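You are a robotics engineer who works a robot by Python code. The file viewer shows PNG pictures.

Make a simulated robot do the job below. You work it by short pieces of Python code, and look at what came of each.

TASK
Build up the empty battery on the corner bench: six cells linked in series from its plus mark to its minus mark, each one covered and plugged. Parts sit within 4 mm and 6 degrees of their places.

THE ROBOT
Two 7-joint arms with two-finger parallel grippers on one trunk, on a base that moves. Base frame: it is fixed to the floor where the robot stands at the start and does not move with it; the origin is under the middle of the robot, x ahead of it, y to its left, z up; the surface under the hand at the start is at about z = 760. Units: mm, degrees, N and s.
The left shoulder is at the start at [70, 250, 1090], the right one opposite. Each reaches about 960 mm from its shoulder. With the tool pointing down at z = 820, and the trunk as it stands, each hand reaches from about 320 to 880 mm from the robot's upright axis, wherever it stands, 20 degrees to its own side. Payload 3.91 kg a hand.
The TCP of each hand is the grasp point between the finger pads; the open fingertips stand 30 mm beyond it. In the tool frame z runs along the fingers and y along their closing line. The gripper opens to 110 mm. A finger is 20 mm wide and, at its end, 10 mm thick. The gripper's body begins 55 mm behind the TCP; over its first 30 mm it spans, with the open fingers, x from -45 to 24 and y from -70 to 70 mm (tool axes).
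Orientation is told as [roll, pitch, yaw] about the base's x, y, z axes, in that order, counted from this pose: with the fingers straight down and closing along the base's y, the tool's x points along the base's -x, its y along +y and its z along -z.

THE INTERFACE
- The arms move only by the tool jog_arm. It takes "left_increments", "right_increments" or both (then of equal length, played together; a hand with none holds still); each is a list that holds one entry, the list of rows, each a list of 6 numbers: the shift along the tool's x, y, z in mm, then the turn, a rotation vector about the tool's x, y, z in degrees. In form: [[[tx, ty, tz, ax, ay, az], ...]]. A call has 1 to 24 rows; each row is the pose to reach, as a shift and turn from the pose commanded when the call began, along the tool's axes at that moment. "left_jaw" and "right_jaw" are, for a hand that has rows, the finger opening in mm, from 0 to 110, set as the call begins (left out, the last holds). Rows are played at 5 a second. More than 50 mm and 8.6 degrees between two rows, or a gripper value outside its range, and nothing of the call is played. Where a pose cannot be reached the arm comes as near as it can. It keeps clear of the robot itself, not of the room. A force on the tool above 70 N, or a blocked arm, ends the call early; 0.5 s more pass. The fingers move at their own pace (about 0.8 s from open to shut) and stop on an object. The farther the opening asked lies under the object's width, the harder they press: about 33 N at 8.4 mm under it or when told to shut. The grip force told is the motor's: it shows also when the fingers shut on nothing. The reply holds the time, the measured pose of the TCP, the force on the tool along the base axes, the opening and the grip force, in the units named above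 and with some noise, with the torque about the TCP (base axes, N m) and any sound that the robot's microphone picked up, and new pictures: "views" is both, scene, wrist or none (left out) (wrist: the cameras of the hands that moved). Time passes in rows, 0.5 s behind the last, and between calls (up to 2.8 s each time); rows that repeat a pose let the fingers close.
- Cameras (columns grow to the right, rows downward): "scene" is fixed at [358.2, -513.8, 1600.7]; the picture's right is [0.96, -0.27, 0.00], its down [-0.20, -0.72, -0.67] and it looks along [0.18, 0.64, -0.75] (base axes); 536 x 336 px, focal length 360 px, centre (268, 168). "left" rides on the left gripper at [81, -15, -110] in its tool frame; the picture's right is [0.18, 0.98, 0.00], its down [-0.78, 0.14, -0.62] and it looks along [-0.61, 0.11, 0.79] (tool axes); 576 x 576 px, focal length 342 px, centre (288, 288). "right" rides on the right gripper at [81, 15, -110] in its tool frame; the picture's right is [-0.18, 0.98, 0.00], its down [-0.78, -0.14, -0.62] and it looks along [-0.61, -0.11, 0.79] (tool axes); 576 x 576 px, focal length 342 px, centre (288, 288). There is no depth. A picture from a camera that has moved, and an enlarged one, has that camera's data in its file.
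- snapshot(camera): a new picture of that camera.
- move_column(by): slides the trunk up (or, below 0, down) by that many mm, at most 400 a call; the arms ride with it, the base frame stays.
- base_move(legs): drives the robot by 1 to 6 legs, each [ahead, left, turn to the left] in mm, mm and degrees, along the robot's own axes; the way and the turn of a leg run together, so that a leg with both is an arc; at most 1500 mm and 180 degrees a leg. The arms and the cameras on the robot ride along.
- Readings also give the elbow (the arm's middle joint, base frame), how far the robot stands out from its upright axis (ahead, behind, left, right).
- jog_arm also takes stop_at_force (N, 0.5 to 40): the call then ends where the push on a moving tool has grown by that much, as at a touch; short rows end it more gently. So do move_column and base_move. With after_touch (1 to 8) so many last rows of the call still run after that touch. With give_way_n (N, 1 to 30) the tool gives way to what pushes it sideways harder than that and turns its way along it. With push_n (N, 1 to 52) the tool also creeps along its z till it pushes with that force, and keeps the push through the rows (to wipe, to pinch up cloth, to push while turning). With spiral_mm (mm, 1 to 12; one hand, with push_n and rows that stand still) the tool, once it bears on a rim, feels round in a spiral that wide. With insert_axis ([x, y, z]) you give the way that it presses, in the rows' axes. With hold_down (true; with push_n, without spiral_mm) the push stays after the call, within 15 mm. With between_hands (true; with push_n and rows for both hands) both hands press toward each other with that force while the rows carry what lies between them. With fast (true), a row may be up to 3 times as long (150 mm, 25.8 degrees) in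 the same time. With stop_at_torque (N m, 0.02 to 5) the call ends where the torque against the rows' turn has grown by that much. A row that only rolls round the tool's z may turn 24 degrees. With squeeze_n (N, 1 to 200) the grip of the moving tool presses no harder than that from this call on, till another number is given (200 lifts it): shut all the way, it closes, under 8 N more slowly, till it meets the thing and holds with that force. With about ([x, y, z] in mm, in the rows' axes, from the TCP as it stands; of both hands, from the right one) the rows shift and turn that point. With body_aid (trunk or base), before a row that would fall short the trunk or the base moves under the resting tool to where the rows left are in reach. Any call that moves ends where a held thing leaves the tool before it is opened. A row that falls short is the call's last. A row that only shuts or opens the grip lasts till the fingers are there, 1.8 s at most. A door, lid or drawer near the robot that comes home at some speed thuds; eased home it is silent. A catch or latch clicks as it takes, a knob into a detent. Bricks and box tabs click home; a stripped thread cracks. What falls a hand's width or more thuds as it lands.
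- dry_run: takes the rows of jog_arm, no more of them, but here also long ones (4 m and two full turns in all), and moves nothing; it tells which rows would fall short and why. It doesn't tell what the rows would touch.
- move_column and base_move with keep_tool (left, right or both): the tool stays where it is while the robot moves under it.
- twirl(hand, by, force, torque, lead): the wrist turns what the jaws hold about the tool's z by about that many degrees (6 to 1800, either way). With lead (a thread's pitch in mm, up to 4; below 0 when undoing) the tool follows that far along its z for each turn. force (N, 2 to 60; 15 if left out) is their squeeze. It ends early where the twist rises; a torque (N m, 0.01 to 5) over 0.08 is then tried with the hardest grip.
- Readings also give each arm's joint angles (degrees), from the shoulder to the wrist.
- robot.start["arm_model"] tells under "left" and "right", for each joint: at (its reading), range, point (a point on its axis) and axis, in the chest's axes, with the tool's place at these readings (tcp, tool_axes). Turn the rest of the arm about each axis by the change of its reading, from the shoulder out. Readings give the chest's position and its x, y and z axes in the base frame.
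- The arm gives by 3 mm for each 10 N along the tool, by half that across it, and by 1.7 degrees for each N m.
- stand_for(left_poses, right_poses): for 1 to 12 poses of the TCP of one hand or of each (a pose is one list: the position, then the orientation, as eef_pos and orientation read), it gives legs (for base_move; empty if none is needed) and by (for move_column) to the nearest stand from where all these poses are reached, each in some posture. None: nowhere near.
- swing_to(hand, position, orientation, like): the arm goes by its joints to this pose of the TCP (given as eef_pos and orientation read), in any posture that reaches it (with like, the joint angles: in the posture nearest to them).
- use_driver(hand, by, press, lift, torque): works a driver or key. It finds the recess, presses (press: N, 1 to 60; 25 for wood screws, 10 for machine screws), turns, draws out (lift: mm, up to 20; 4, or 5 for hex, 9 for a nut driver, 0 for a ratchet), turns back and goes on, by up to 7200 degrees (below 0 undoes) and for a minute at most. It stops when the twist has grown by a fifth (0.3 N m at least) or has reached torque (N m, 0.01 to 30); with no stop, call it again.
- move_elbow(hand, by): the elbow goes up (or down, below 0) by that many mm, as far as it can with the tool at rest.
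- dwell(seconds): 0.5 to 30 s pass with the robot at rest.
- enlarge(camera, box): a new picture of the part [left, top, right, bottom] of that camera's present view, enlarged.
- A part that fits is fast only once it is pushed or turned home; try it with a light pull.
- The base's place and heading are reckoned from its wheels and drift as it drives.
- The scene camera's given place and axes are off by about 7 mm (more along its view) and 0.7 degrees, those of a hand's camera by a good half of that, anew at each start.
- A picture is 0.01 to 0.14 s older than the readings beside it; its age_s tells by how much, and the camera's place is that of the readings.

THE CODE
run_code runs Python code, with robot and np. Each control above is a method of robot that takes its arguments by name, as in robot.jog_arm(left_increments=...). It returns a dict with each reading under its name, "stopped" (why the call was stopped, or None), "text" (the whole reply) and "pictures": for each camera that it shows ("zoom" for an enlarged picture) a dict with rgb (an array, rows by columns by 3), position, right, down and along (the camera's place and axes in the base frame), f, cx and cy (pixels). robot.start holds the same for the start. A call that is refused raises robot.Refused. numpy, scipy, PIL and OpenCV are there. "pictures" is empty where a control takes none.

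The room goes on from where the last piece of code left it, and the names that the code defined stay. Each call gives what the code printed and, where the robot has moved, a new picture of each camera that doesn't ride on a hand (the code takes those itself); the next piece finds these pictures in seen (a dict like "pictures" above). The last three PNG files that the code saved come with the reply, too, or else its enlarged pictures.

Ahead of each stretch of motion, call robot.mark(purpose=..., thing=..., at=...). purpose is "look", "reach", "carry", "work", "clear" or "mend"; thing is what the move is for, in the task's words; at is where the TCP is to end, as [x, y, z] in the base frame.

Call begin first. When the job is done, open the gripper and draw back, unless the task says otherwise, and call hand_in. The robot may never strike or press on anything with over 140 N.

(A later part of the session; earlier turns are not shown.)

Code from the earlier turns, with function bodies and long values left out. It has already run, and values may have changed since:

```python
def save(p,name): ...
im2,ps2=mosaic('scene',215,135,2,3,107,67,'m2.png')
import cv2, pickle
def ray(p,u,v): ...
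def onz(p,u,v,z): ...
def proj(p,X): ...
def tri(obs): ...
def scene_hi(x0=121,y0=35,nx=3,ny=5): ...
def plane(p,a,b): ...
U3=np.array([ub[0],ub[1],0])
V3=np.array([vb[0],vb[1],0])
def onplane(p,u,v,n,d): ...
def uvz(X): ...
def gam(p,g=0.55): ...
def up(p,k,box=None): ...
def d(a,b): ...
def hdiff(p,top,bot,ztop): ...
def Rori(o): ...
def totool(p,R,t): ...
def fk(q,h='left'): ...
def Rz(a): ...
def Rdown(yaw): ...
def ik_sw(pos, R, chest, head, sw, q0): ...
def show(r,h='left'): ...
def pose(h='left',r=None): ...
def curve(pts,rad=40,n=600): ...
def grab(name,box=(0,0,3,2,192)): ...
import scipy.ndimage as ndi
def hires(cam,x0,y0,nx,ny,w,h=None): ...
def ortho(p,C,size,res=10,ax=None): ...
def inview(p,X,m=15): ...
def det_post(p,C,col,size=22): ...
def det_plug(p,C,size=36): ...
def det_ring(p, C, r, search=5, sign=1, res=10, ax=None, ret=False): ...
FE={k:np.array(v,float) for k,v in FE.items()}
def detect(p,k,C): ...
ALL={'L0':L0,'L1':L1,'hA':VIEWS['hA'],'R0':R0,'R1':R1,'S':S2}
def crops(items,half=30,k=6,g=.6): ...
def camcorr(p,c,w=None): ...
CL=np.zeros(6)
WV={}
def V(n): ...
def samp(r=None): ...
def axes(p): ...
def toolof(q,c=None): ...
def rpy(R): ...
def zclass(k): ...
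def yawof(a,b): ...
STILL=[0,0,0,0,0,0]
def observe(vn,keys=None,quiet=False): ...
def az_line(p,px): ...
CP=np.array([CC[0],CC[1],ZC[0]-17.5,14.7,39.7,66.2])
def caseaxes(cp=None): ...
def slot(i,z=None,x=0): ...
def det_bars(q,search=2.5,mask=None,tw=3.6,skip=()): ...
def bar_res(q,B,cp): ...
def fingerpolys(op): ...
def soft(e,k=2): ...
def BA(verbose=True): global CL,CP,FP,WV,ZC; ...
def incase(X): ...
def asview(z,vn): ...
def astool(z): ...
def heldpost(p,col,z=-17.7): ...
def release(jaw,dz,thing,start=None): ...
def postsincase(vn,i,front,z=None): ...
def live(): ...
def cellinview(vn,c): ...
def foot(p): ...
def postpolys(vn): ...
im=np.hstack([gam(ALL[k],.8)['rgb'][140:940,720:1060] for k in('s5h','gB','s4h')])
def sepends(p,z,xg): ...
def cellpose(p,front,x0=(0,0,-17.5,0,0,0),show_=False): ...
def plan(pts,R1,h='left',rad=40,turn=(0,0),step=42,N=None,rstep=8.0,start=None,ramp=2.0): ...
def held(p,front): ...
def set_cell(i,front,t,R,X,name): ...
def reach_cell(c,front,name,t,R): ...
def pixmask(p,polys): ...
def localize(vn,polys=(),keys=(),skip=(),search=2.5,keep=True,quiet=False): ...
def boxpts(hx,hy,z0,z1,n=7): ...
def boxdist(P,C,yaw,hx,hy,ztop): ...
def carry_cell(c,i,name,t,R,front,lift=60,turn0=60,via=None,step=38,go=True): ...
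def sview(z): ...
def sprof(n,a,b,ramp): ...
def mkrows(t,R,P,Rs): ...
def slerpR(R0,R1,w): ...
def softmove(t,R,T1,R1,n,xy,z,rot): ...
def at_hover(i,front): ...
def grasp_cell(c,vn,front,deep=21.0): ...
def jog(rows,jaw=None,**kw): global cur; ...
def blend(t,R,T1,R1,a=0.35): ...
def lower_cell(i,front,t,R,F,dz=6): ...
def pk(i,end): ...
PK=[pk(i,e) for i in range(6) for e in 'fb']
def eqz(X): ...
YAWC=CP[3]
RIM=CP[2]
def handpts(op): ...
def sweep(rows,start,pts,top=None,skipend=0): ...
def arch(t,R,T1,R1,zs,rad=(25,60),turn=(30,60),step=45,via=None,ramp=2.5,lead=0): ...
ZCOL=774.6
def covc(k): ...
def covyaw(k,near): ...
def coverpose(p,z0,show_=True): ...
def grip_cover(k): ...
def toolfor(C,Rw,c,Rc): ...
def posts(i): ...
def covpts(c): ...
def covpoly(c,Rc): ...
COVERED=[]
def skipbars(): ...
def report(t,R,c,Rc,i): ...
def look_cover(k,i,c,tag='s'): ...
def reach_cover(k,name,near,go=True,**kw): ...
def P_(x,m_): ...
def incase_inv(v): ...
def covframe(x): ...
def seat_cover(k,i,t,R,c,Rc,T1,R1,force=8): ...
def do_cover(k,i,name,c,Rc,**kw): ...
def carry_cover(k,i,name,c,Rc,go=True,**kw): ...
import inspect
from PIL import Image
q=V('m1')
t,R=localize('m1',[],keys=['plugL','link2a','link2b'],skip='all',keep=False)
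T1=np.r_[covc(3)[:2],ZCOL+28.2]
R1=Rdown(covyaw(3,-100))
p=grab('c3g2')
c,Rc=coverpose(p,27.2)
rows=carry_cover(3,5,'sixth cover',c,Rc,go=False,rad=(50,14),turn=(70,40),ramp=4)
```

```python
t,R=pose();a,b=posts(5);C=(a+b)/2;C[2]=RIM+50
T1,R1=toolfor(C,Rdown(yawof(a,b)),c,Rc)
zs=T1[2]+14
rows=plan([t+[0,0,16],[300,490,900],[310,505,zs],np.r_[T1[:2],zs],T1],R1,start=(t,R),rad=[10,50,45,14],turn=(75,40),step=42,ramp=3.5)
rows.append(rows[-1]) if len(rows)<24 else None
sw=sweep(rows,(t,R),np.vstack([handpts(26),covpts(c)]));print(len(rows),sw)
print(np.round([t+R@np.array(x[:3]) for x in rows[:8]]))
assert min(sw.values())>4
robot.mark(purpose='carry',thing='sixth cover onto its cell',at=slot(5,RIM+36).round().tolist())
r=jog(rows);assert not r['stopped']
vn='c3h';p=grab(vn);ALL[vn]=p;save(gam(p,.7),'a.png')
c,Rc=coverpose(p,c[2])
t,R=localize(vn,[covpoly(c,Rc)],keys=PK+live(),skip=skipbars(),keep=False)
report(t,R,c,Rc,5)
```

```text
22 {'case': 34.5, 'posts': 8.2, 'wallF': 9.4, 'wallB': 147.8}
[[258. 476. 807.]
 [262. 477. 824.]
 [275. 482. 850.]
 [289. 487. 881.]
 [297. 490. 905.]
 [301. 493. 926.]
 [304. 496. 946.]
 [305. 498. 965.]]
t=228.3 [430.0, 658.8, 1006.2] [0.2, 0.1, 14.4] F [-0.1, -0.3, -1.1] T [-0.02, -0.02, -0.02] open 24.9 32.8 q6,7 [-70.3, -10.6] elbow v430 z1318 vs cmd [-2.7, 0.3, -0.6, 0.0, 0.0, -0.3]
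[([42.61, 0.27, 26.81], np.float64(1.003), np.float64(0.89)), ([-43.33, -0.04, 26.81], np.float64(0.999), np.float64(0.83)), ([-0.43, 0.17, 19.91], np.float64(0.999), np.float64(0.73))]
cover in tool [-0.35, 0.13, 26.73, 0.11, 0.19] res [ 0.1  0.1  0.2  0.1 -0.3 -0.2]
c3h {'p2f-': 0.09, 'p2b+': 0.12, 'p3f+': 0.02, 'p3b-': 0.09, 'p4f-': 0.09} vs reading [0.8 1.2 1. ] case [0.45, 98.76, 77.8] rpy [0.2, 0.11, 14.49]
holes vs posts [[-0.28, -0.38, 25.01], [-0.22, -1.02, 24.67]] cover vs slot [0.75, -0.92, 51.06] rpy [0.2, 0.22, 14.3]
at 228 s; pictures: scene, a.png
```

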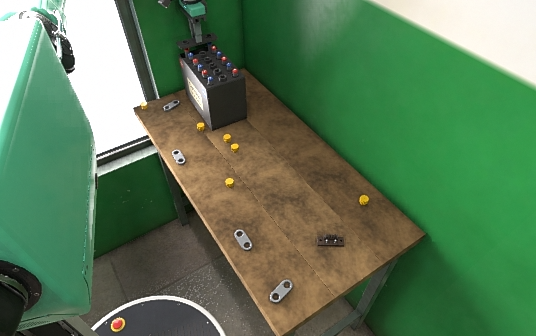

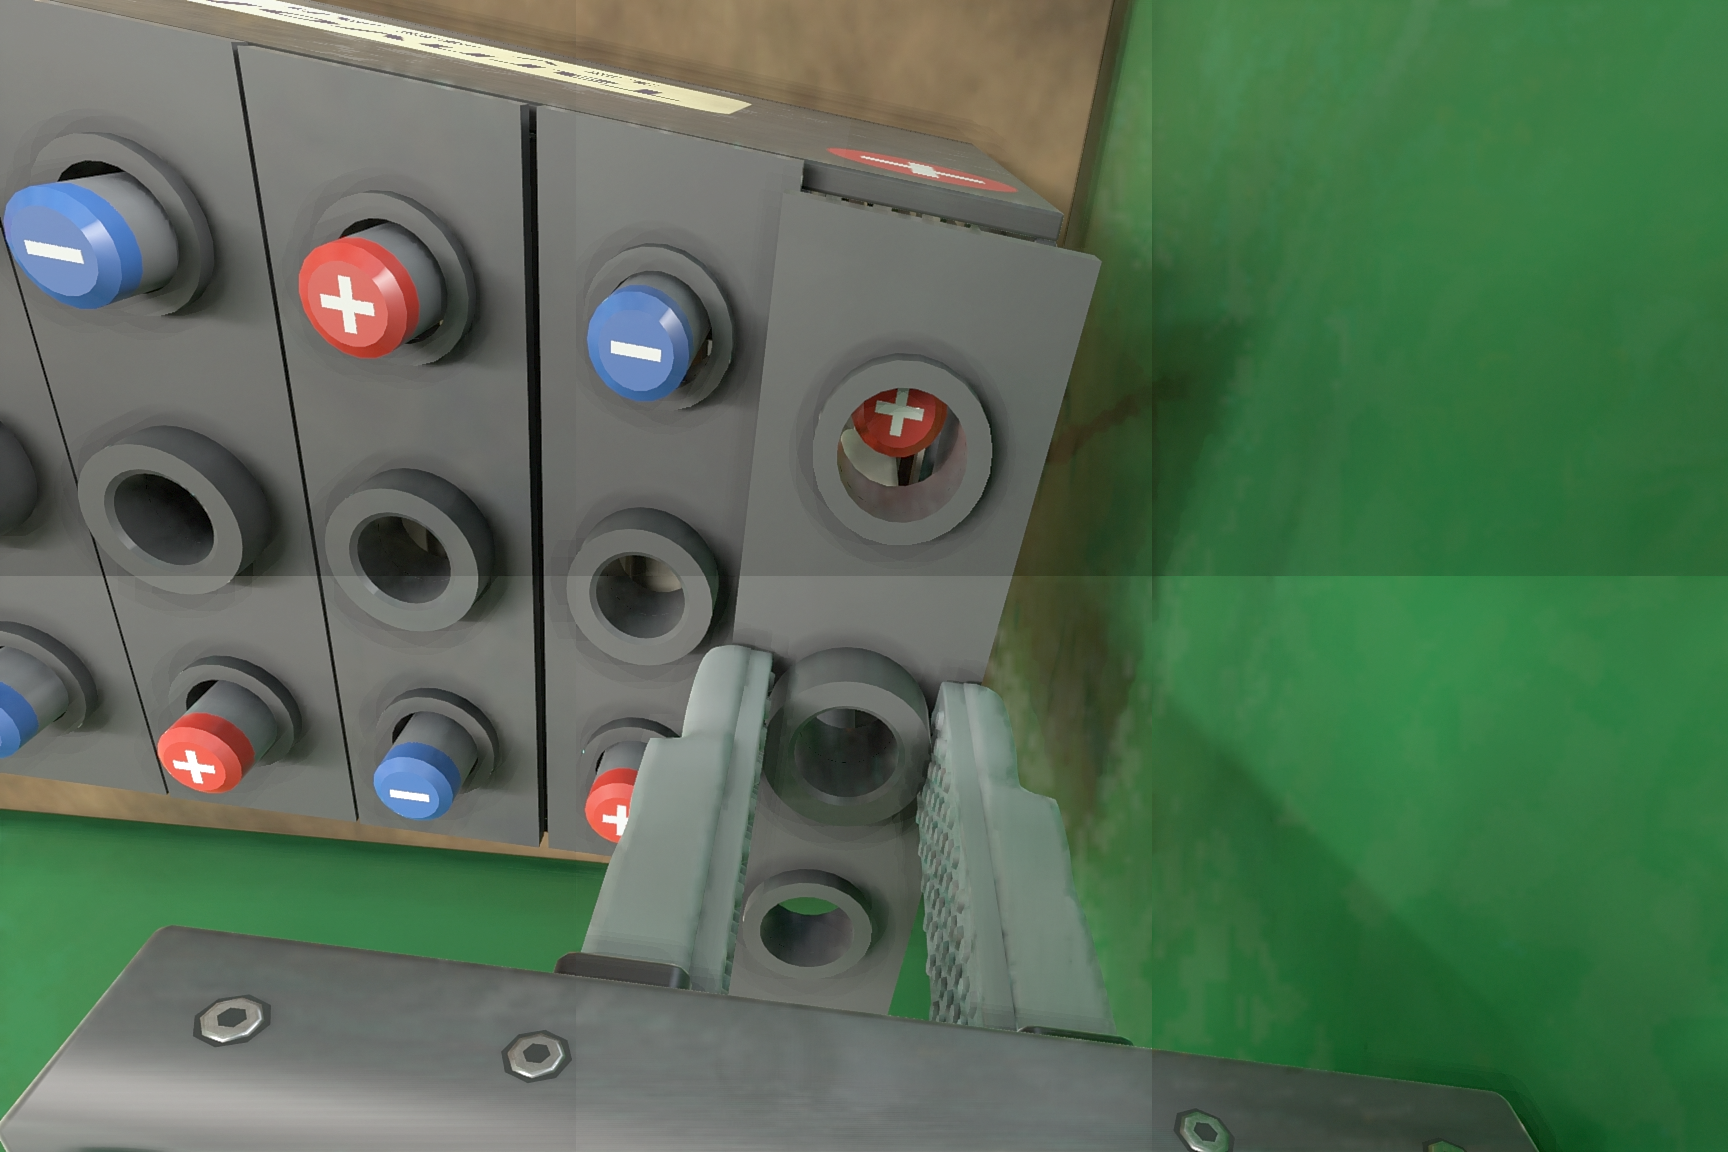

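```python
src=inspect.getsource(seat_cover).replace('def seat_cover(k,i,t,R,c,Rc,T1,R1,force=8):','def seat_cover2(k,i,t,R,c,Rc,T1,R1,force=8,bias=0):').replace('Cs=slot(i);','Cs=slot(i)+bias*Rdown(YAWC)[:,1];')
exec(src)
t,R,c2,Rc2=seat_cover2(3,5,t,R,c,Rc,T1,R1,bias=0.5)
report(t,R,c,Rc,5)
```

```text
t=230.4 [429.5, 660.3, 975.6] [0.0, -0.2, 15.0] F [0.3, -0.3, -0.8] T [-0.01, 0.01, 0.02] open 24.9 32.7 q6,7 [-67.3, -11.0] elbow v429 z1302 vs cmd [-2.3, 0.7, -0.2, 0.0, -0.1, -0.2]
c3m {'p2b+': 0.02, 'p3f+': 0.07, 'p3b-': 0.03, 'p4f-': 0.03} vs reading [ 1.2  0.8 -0. ] case [0.62, 99.86, 46.12] rpy [-0.04, -0.22, 15.03]
[([42.57, 0.28, 26.73], np.float64(1.009), np.float64(0.6)), ([-42.89, -0.09, 26.73], np.float64(0.966), np.float64(0.52)), ([-0.39, 0.16, 19.83], np.float64(0.998), np.float64(0.71))]
cover in tool [-0.36, 0.13, 26.83, 0.49, 0.19] res [ 0.2  0.1  0.2  0.3 -0.4 -0.3]
holes vs posts [[0.04, 0.21, -6.92], [0.11, 0.38, -6.76]] cover vs slot [1.08, 0.08, 19.39] rpy [-0.04, -0.11, 14.84]
t=232.2 [429.5, 659.2, 968.8] [0.0, -0.2, 15.0] F [0.5, 0.6, -1.3] T [0.05, -0.02, 0.01] open 24.9 33.7 q6,7 [-66.5, -11.1] elbow v430 z1301 vs cmd [0.0, 0.0, 0.0, 0.0, 0.0, 0.0]
  > stopped in row 6 (left hand): the force on the tool changed by as much as was asked; the commanded pose now lies on the row's line, as far along as the tool got
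[([42.63, 0.24, 26.73], np.float64(0.997), np.float64(0.56)), ([-43.07, -0.06, 26.73], np.float64(0.996), np.float64(0.56)), ([-0.43, 0.16, 19.83], np.float64(0.997), np.float64(0.73))]
cover in tool [-0.26, 0.11, 26.61, 0.39, 0.15] res [ 0.1  0.2  0.2  0.2 -0.3 -0.4]
c3s {'p2b+': 0.03, 'p3f+': 0.06, 'p3b-': 0.04, 'p4f-': 0.03, 'p5f+': 0.04} vs reading [-0.   1.8  0.1] case [-0.57, 100.12, 39.45] rpy [-0.05, -0.23, 15.02]
holes vs posts [[-1.23, 0.41, -13.26], [-1.16, 0.63, -13.5]] cover vs slot [-0.2, 0.3, 12.84] rpy [-0.05, 0.16, 14.87]
holes vs posts [[-1.15, 0.46, -13.59], [-1.07, 0.63, -13.42]] cover vs slot [-0.11, 0.33, 12.72] rpy [-0.05, -0.12, 14.84]
at 232 s; pictures: scene, b.png, a.png
```

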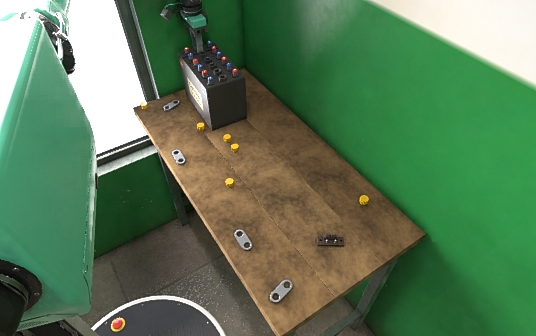

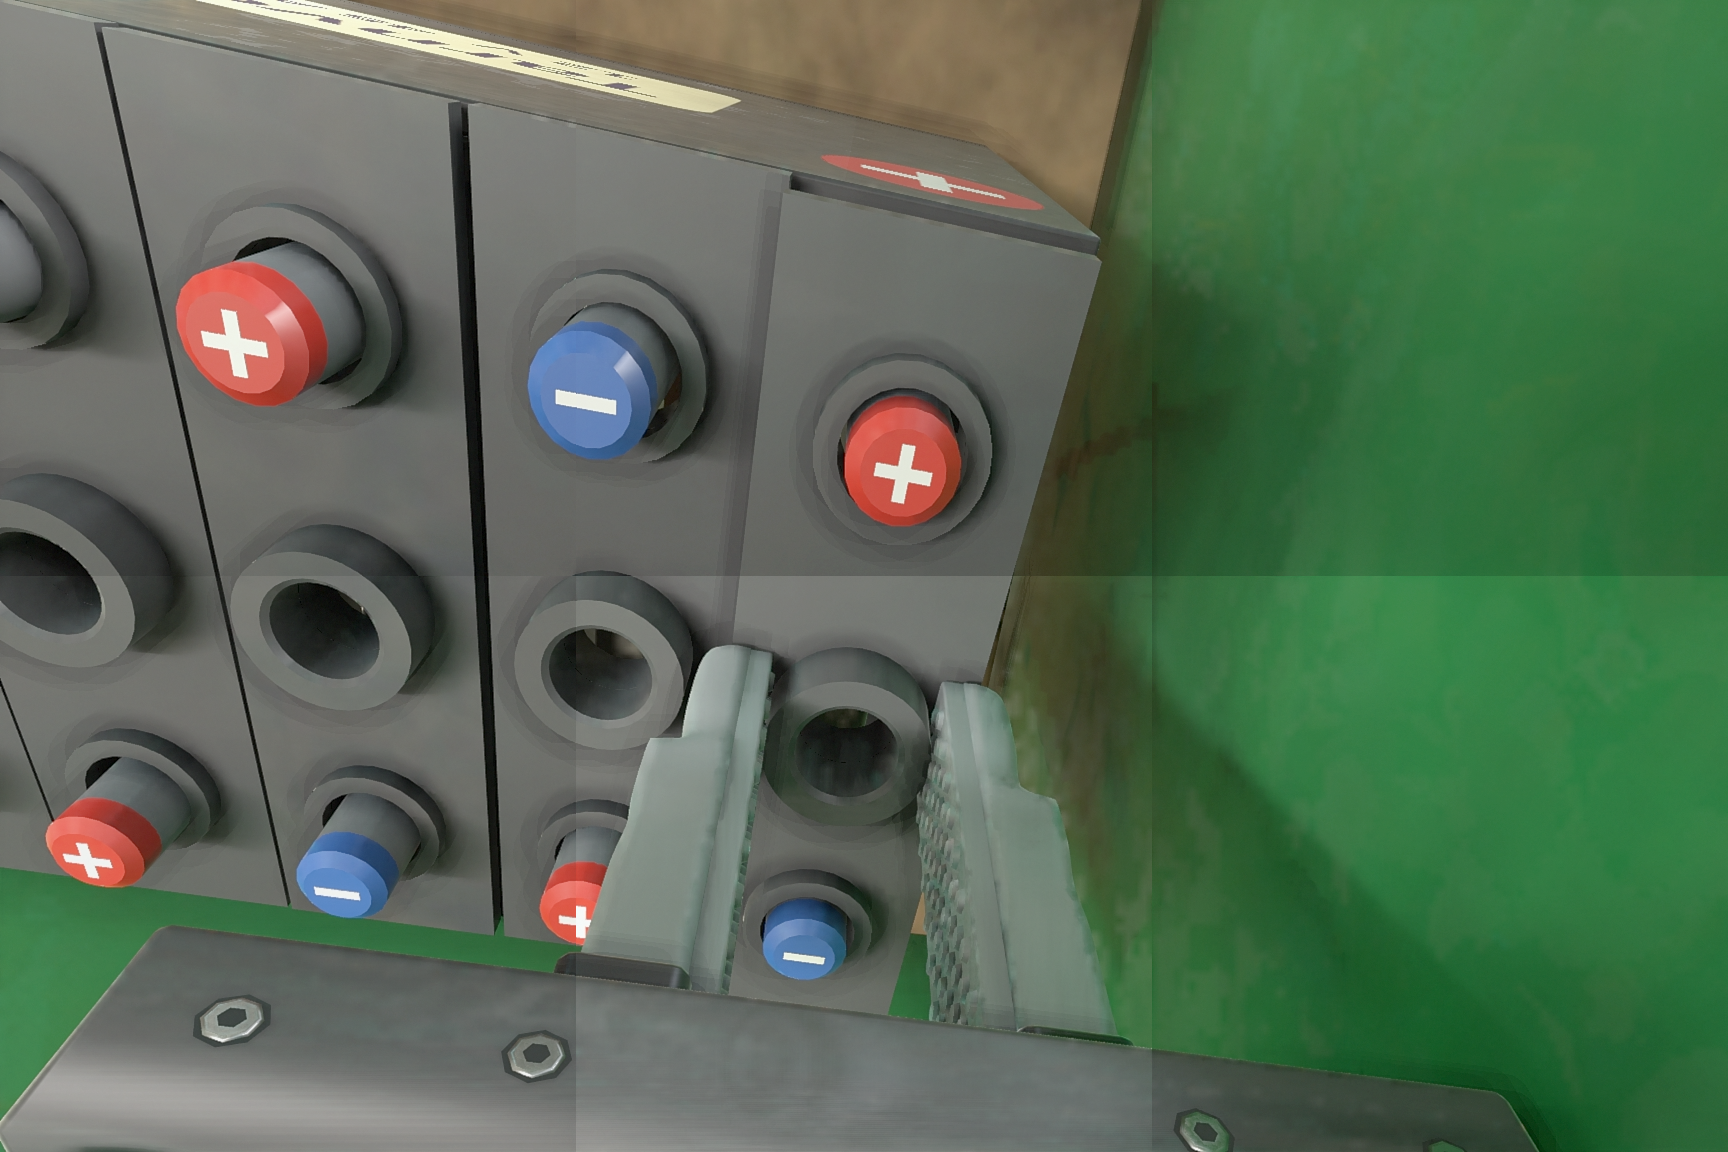

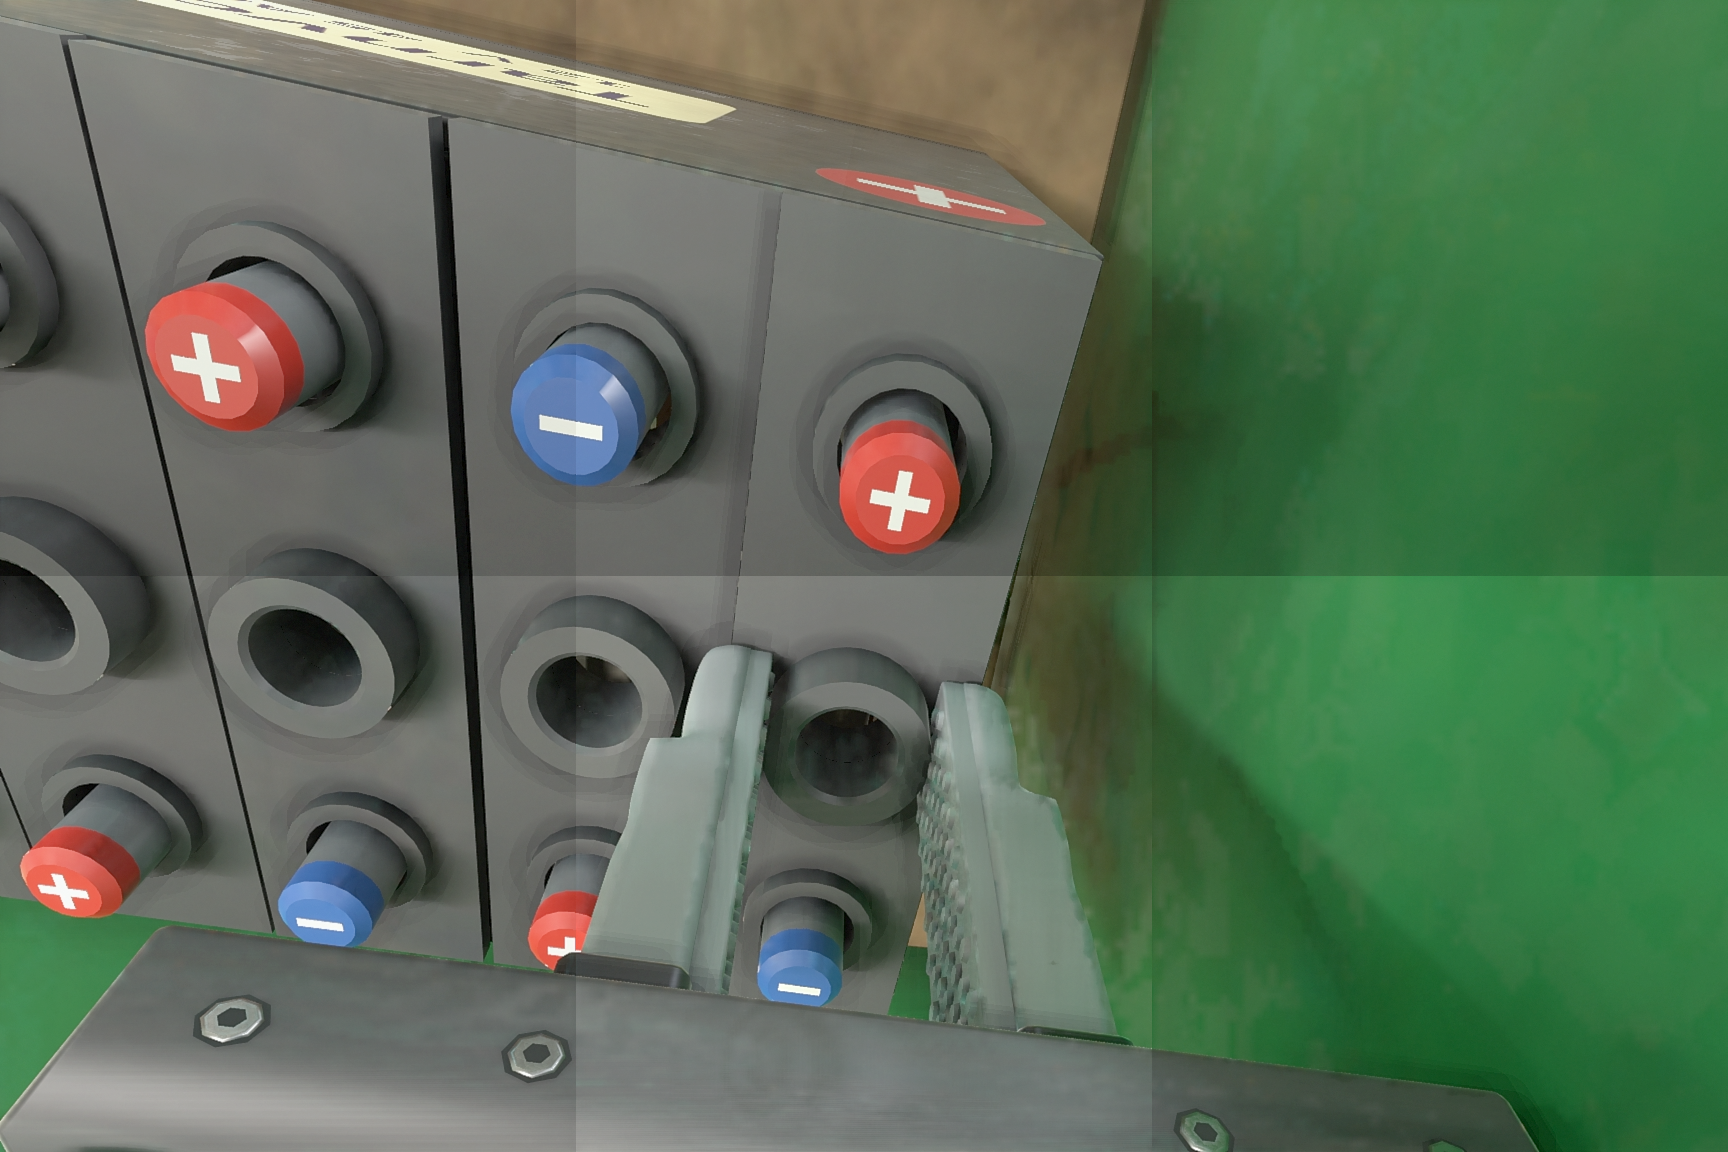

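```python
for vn in ('c3h','c3m','c3s'):
    q=V(vn)
    for i in (2,3,4):
        o=det_ring(q,slot(i,RIM+16),13,3,0,ret=True)
        if o:print(vn,i,'boss',np.round(incase(o[0])-incase(slot(i,RIM)),2),round(o[1],2),round(o[2],2))
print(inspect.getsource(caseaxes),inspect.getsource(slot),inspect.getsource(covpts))
q=V('c3s')
im1,_=ortho(q,slot(4,RIM+5.3,-45)+20*Rdown(YAWC)[:,1],(60,110),10,caseaxes())
q=V('c3h')
im2,_=ortho(q,slot(4,RIM+5.3,-45)+20*Rdown(YAWC)[:,1],(60,110),10,caseaxes())
im=np.hstack([im1,im2]);im=np.clip((im.astype(float)-40)*2.2,0,255).astype(np.uint8)
for y in (150,550,950): im[y,::6]=(255,0,0)
Image.fromarray(im).save('a.png')
```

```text
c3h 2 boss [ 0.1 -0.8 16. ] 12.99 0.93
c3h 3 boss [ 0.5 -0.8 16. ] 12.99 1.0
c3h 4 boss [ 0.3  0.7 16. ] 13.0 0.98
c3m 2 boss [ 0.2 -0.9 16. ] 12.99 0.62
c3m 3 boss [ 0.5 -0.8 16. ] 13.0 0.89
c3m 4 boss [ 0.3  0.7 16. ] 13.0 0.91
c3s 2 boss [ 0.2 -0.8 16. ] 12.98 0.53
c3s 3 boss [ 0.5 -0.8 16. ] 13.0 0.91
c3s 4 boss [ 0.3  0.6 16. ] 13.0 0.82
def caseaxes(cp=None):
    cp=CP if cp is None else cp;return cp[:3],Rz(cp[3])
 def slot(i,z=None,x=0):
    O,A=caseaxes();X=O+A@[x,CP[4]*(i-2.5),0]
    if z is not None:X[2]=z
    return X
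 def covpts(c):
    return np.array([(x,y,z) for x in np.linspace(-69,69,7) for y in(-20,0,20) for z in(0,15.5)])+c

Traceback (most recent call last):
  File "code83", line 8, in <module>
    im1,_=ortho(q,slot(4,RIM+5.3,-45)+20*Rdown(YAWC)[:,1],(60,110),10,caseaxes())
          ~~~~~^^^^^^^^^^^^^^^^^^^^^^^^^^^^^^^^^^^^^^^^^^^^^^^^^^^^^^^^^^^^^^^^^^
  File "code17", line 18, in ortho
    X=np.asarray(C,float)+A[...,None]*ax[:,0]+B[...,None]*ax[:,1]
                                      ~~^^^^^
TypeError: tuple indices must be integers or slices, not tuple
at 232 s; pictures: none, as the robot has not moved
```

```python
AX=caseaxes()[1]
ims=[]
for vn,z in (('c3s',RIM+5.3),('c3s',RIM+8.9),('c3h',RIM+5.3)):
    im,_=ortho(V(vn),slot(4,z,-45)+20*AX[:,1],(60,110),10,AX);ims.append(im)
im=np.hstack(ims);im=np.clip((im.astype(float)-40)*2.2,0,255).astype(np.uint8)
for y in (150,550,950): im[y,::10]=(255,0,0)
Image.fromarray(im).save('a.png')
# cover width from bench view
q=V('m1');A3=Rz(covyaw(3,70));im,_=ortho(q,np.r_[covc(3)[:2],ZCOL-3.7],(150,60),10,A3);Image.fromarray(im).save('b.png')
g=im.astype(float)[:,500:1000].mean(1);s=g[:,0]-g[:,2];d=np.gradient(ndi.gaussian_filter1d(s,1));print((300-np.argmin(d[:200])-.5)/10,(300-400-np.argmax(d[400:])-.5)/10)
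```

```text
20.35 -19.55
at 232 s; pictures: a.png, b.png
```

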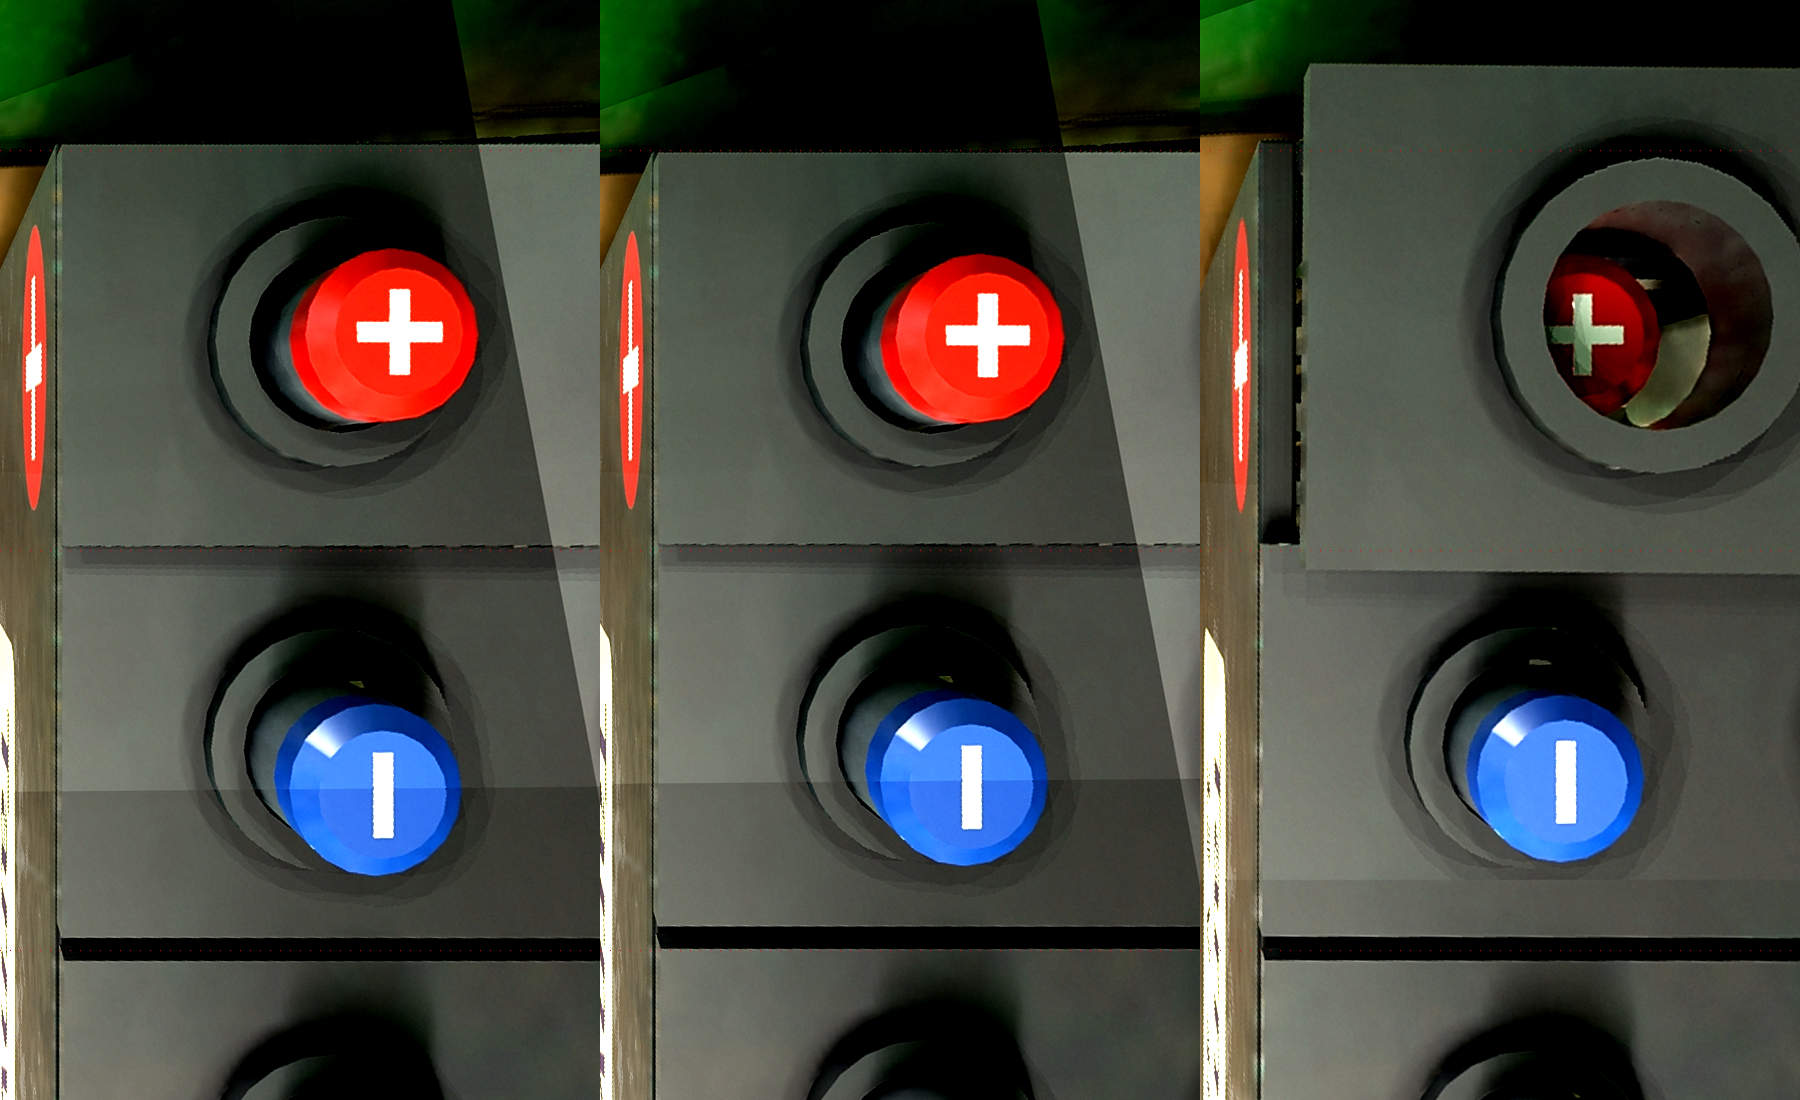

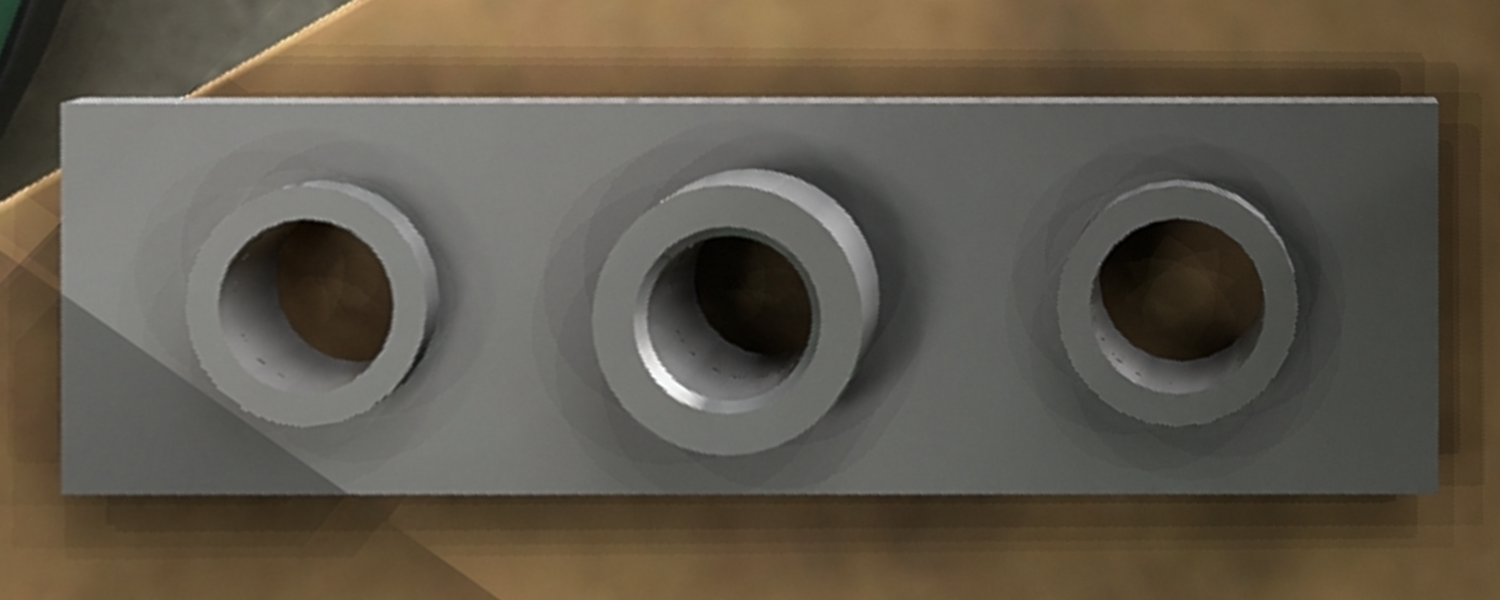

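```python
robot.mark(purpose='mend',thing='sixth cover, resting on its neighbour\'s edge',at=slot(5,RIM+36).round().tolist())
t,R=localize('c3s',[],keys=PK+live(),skip='all',keep=False)
d=R.T@(AX[:,1]*1.0+AX[:,0]*0.3)
rows=[np.r_[d+[0,0,z],0,0,0].tolist() for z in (0,0,1.5,3.5,5.5,6.5)]
r=jog(rows,stop_at_force=9)
p=grab('c3t');ALL['c3t']=p;save(gam(p,.7),'a.png')
coverpose(p,c[2])
t,R=localize('c3t',[],keys=PK+live(),skip='all',keep=False);report(t,R,c,Rc,5)
```

```text
c3s {'p2b+': 0.03, 'p3f+': 0.06, 'p3b-': 0.04, 'p4f-': 0.03, 'p5f+': 0.04} vs reading [-0.   1.8  0.1] case [-0.57, 100.12, 39.45] rpy [-0.05, -0.23, 15.02]
t=233.6 [429.5, 660.7, 965.0] [0.1, -0.4, 15.0] F [2.1, 0.3, 4.7] T [0.08, 0.04, -0.04] open 24.9 32.8 q6,7 [-66.3, -11.3] elbow v428 z1300 vs cmd [-0.1, 0.5, 2.7, 0.1, -0.2, 0.0]
[([42.79, 0.28, 26.73], np.float64(0.983), np.float64(0.58)), ([-43.09, -0.04, 26.73], np.float64(0.995), np.float64(0.59)), ([-0.43, 0.16, 19.83], np.float64(0.997), np.float64(0.75))]
cover in tool [-0.01, 0.09, 26.27, 0.43, 0.17] res [ 0.   0.3  0.1  0.3 -0.1 -0.6]
c3t {'p2b+': 0.03, 'p3f+': 0.02, 'p4f-': 0.05, 'p5f+': 0.02} vs reading [0.1 0.7 0.3] case [-0.33, 100.39, 35.82] rpy [0.1, -0.4, 14.98]
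holes vs posts [[-0.83, 0.83, -17.34], [-0.76, 0.93, -16.92]] cover vs slot [0.21, 0.67, 9.09] rpy [0.1, -0.29, 14.79]
at 234 s; pictures: scene, a.png
```

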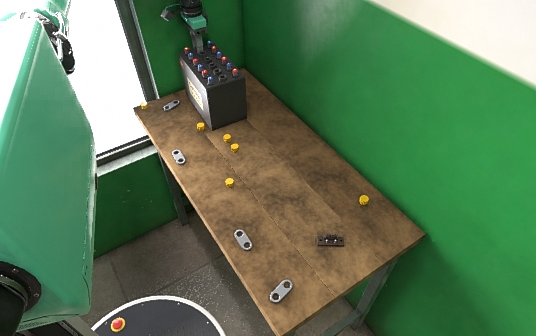

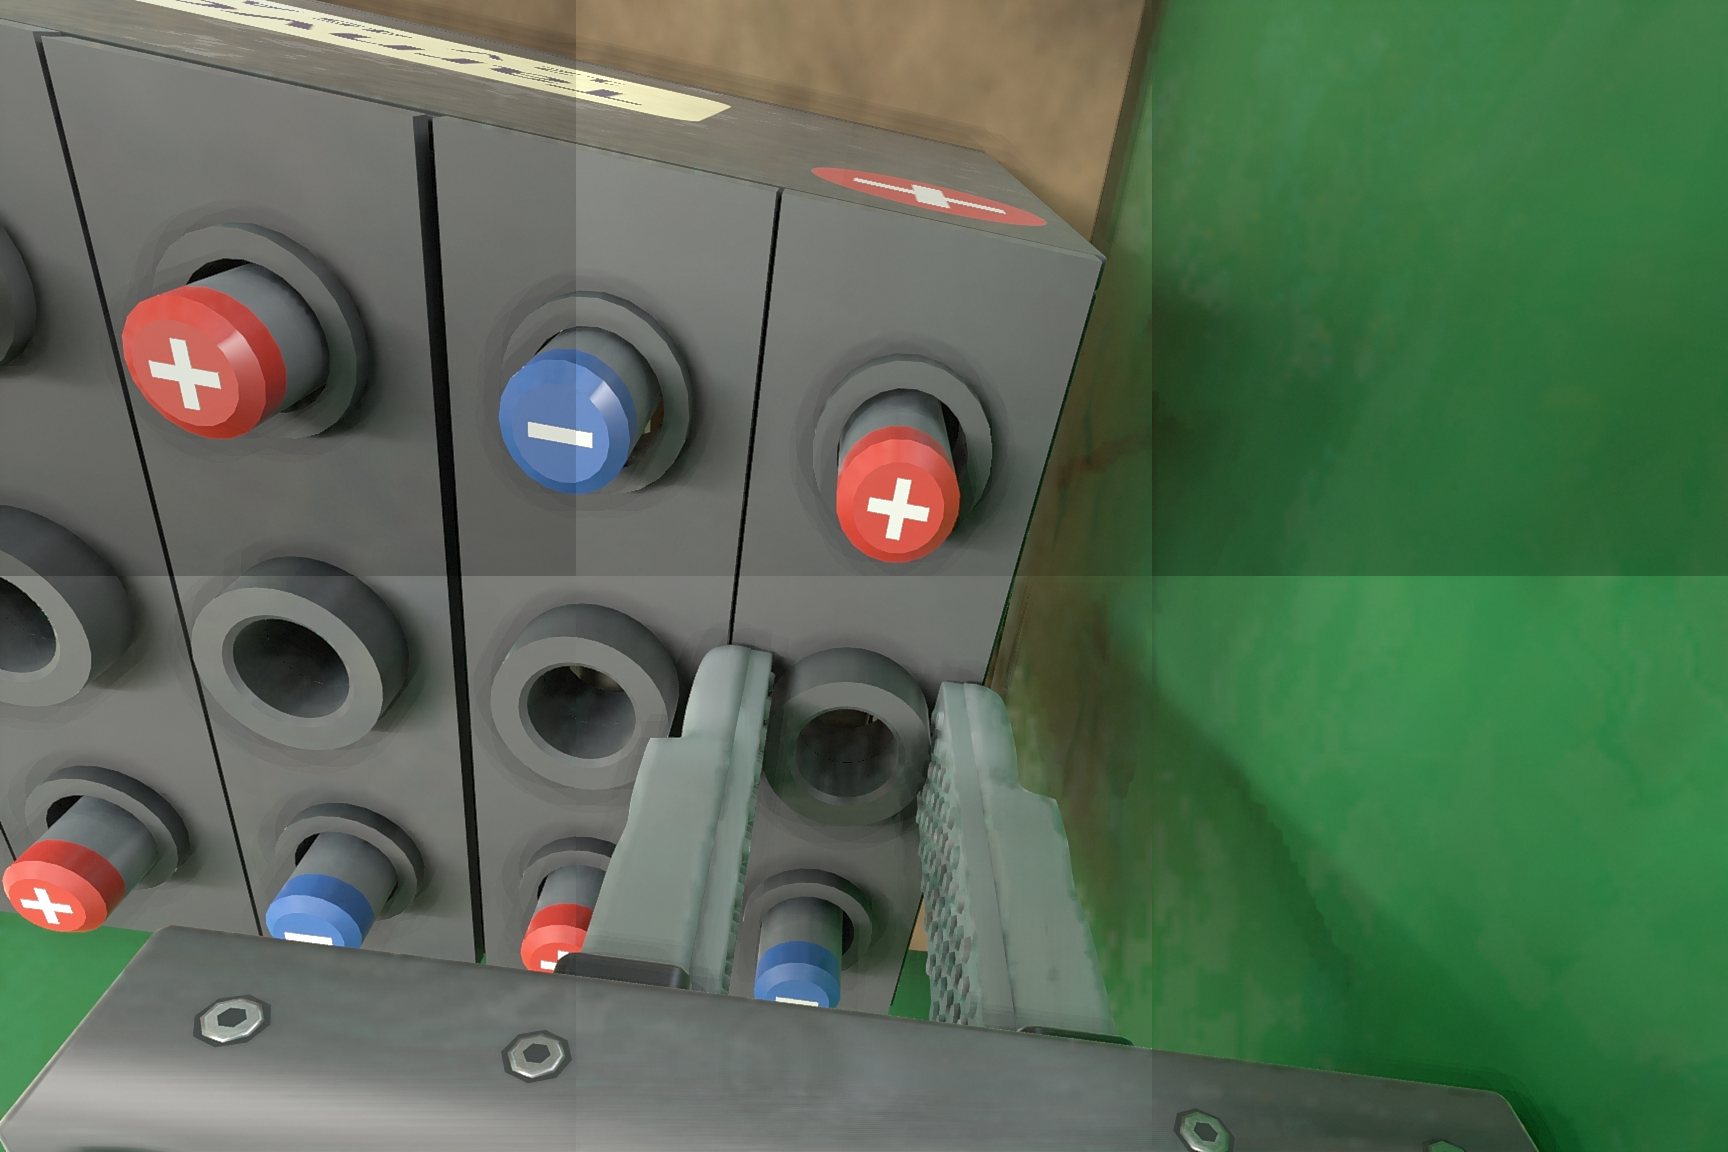

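```python
COVERED.append(5)
X5=np.array([590,680,768.5])
def blocked(q,X):
    P=q['position']+np.linspace(0,1,200)[:,None]*(X-q['position'])
    return boxdist(P,CP[:3],CP[3],68.6,121.7,RIM)<=0
ims=[];names=[]
for vn in ALL:
    try:q=V(vn) if vn in WV else (camcorr(ALL[vn],CL) if 't' in ALL[vn] else None)
    except Exception as e: print(vn,e);continue
    if q is None:continue
    if inview(q,X5,-40) and not blocked(q,X5+[20,0,0]):
        im,_=ortho(q,X5,150,2.6,Rz(18));im=(255*(im/255.)**.7).astype(np.uint8).copy();cv2.putText(im,vn,(5,25),0,.8,(255,0,0),2);ims.append(im);names.append(vn)
print(names,uvz(X5),incase(X5))
while len(ims)%5:ims.append(ims[0]*0)
Image.fromarray(np.vstack([np.hstack(ims[i:i+5]) for i in range(0,len(ims),5)])).save('a.png')
```

```text
['L1', 'S', 's5h', 'hB', 's4h', 's3h', 's2h', 's0h', 's1h', 'c5a'] [771.3 464.4 768.5] [ 159.5   77.4 -160.9]
at 234 s; pictures: a.png
```

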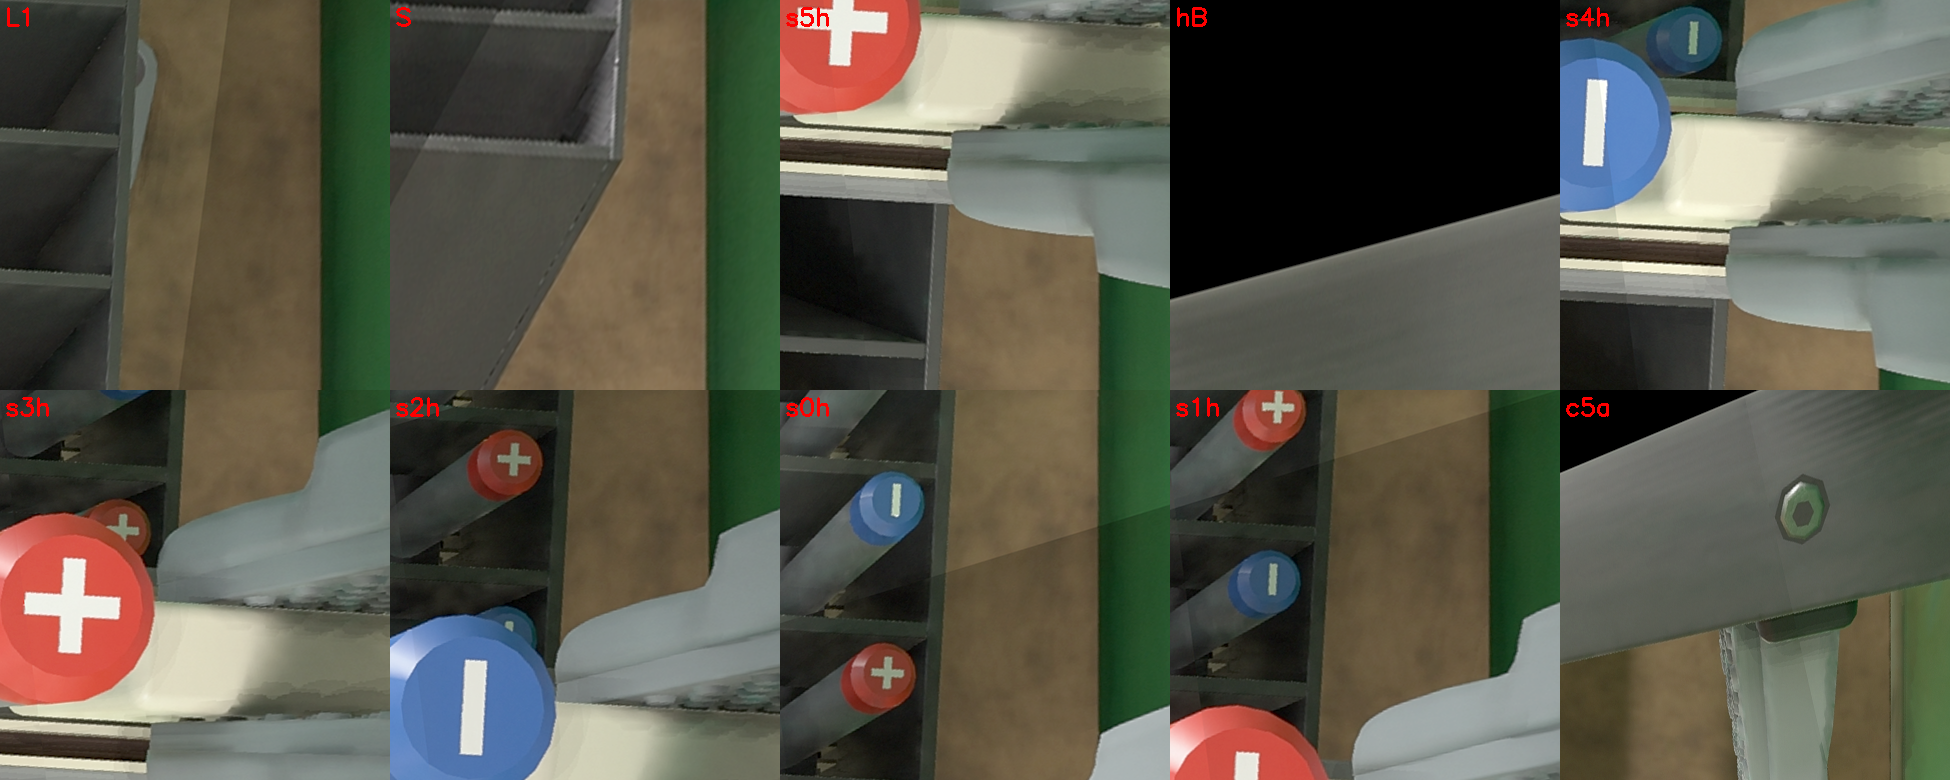

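```python
q=V('L1');C0=U3*745+V3*490+[0,0,768.5]
im,X=ortho(q,C0,(120,140),8,Rz(18));im=(255*(im/255.)**.7).astype(np.uint8).copy()
for k in range(0,1120,80):im[k,::8]=(255,0,0)
for k in range(0,960,80):im[::8,k]=(255,0,0)
Image.fromarray(im).save('a.png')
print(uvz(X[0,0]),uvz(X[-1,-1]))
O,A=caseaxes()
print([np.round(uvz(O+A@[x,y,0])) for x in(-68.6,68.6) for y in(-121.7,121.7)])
print(uvz(np.array([120,95,1287.])))
save(gam(ALL['c5a'],.7),'b.png')
```

```text
[685.1 559.9 768.5] [804.9 420.1 768.5]
[array([532., 278., 929.]), array([546., 521., 929.]), array([669., 271., 929.]), array([683., 514., 929.])]
[ 143.5   53.3 1287. ]
at 234 s; pictures: a.png, b.png
```

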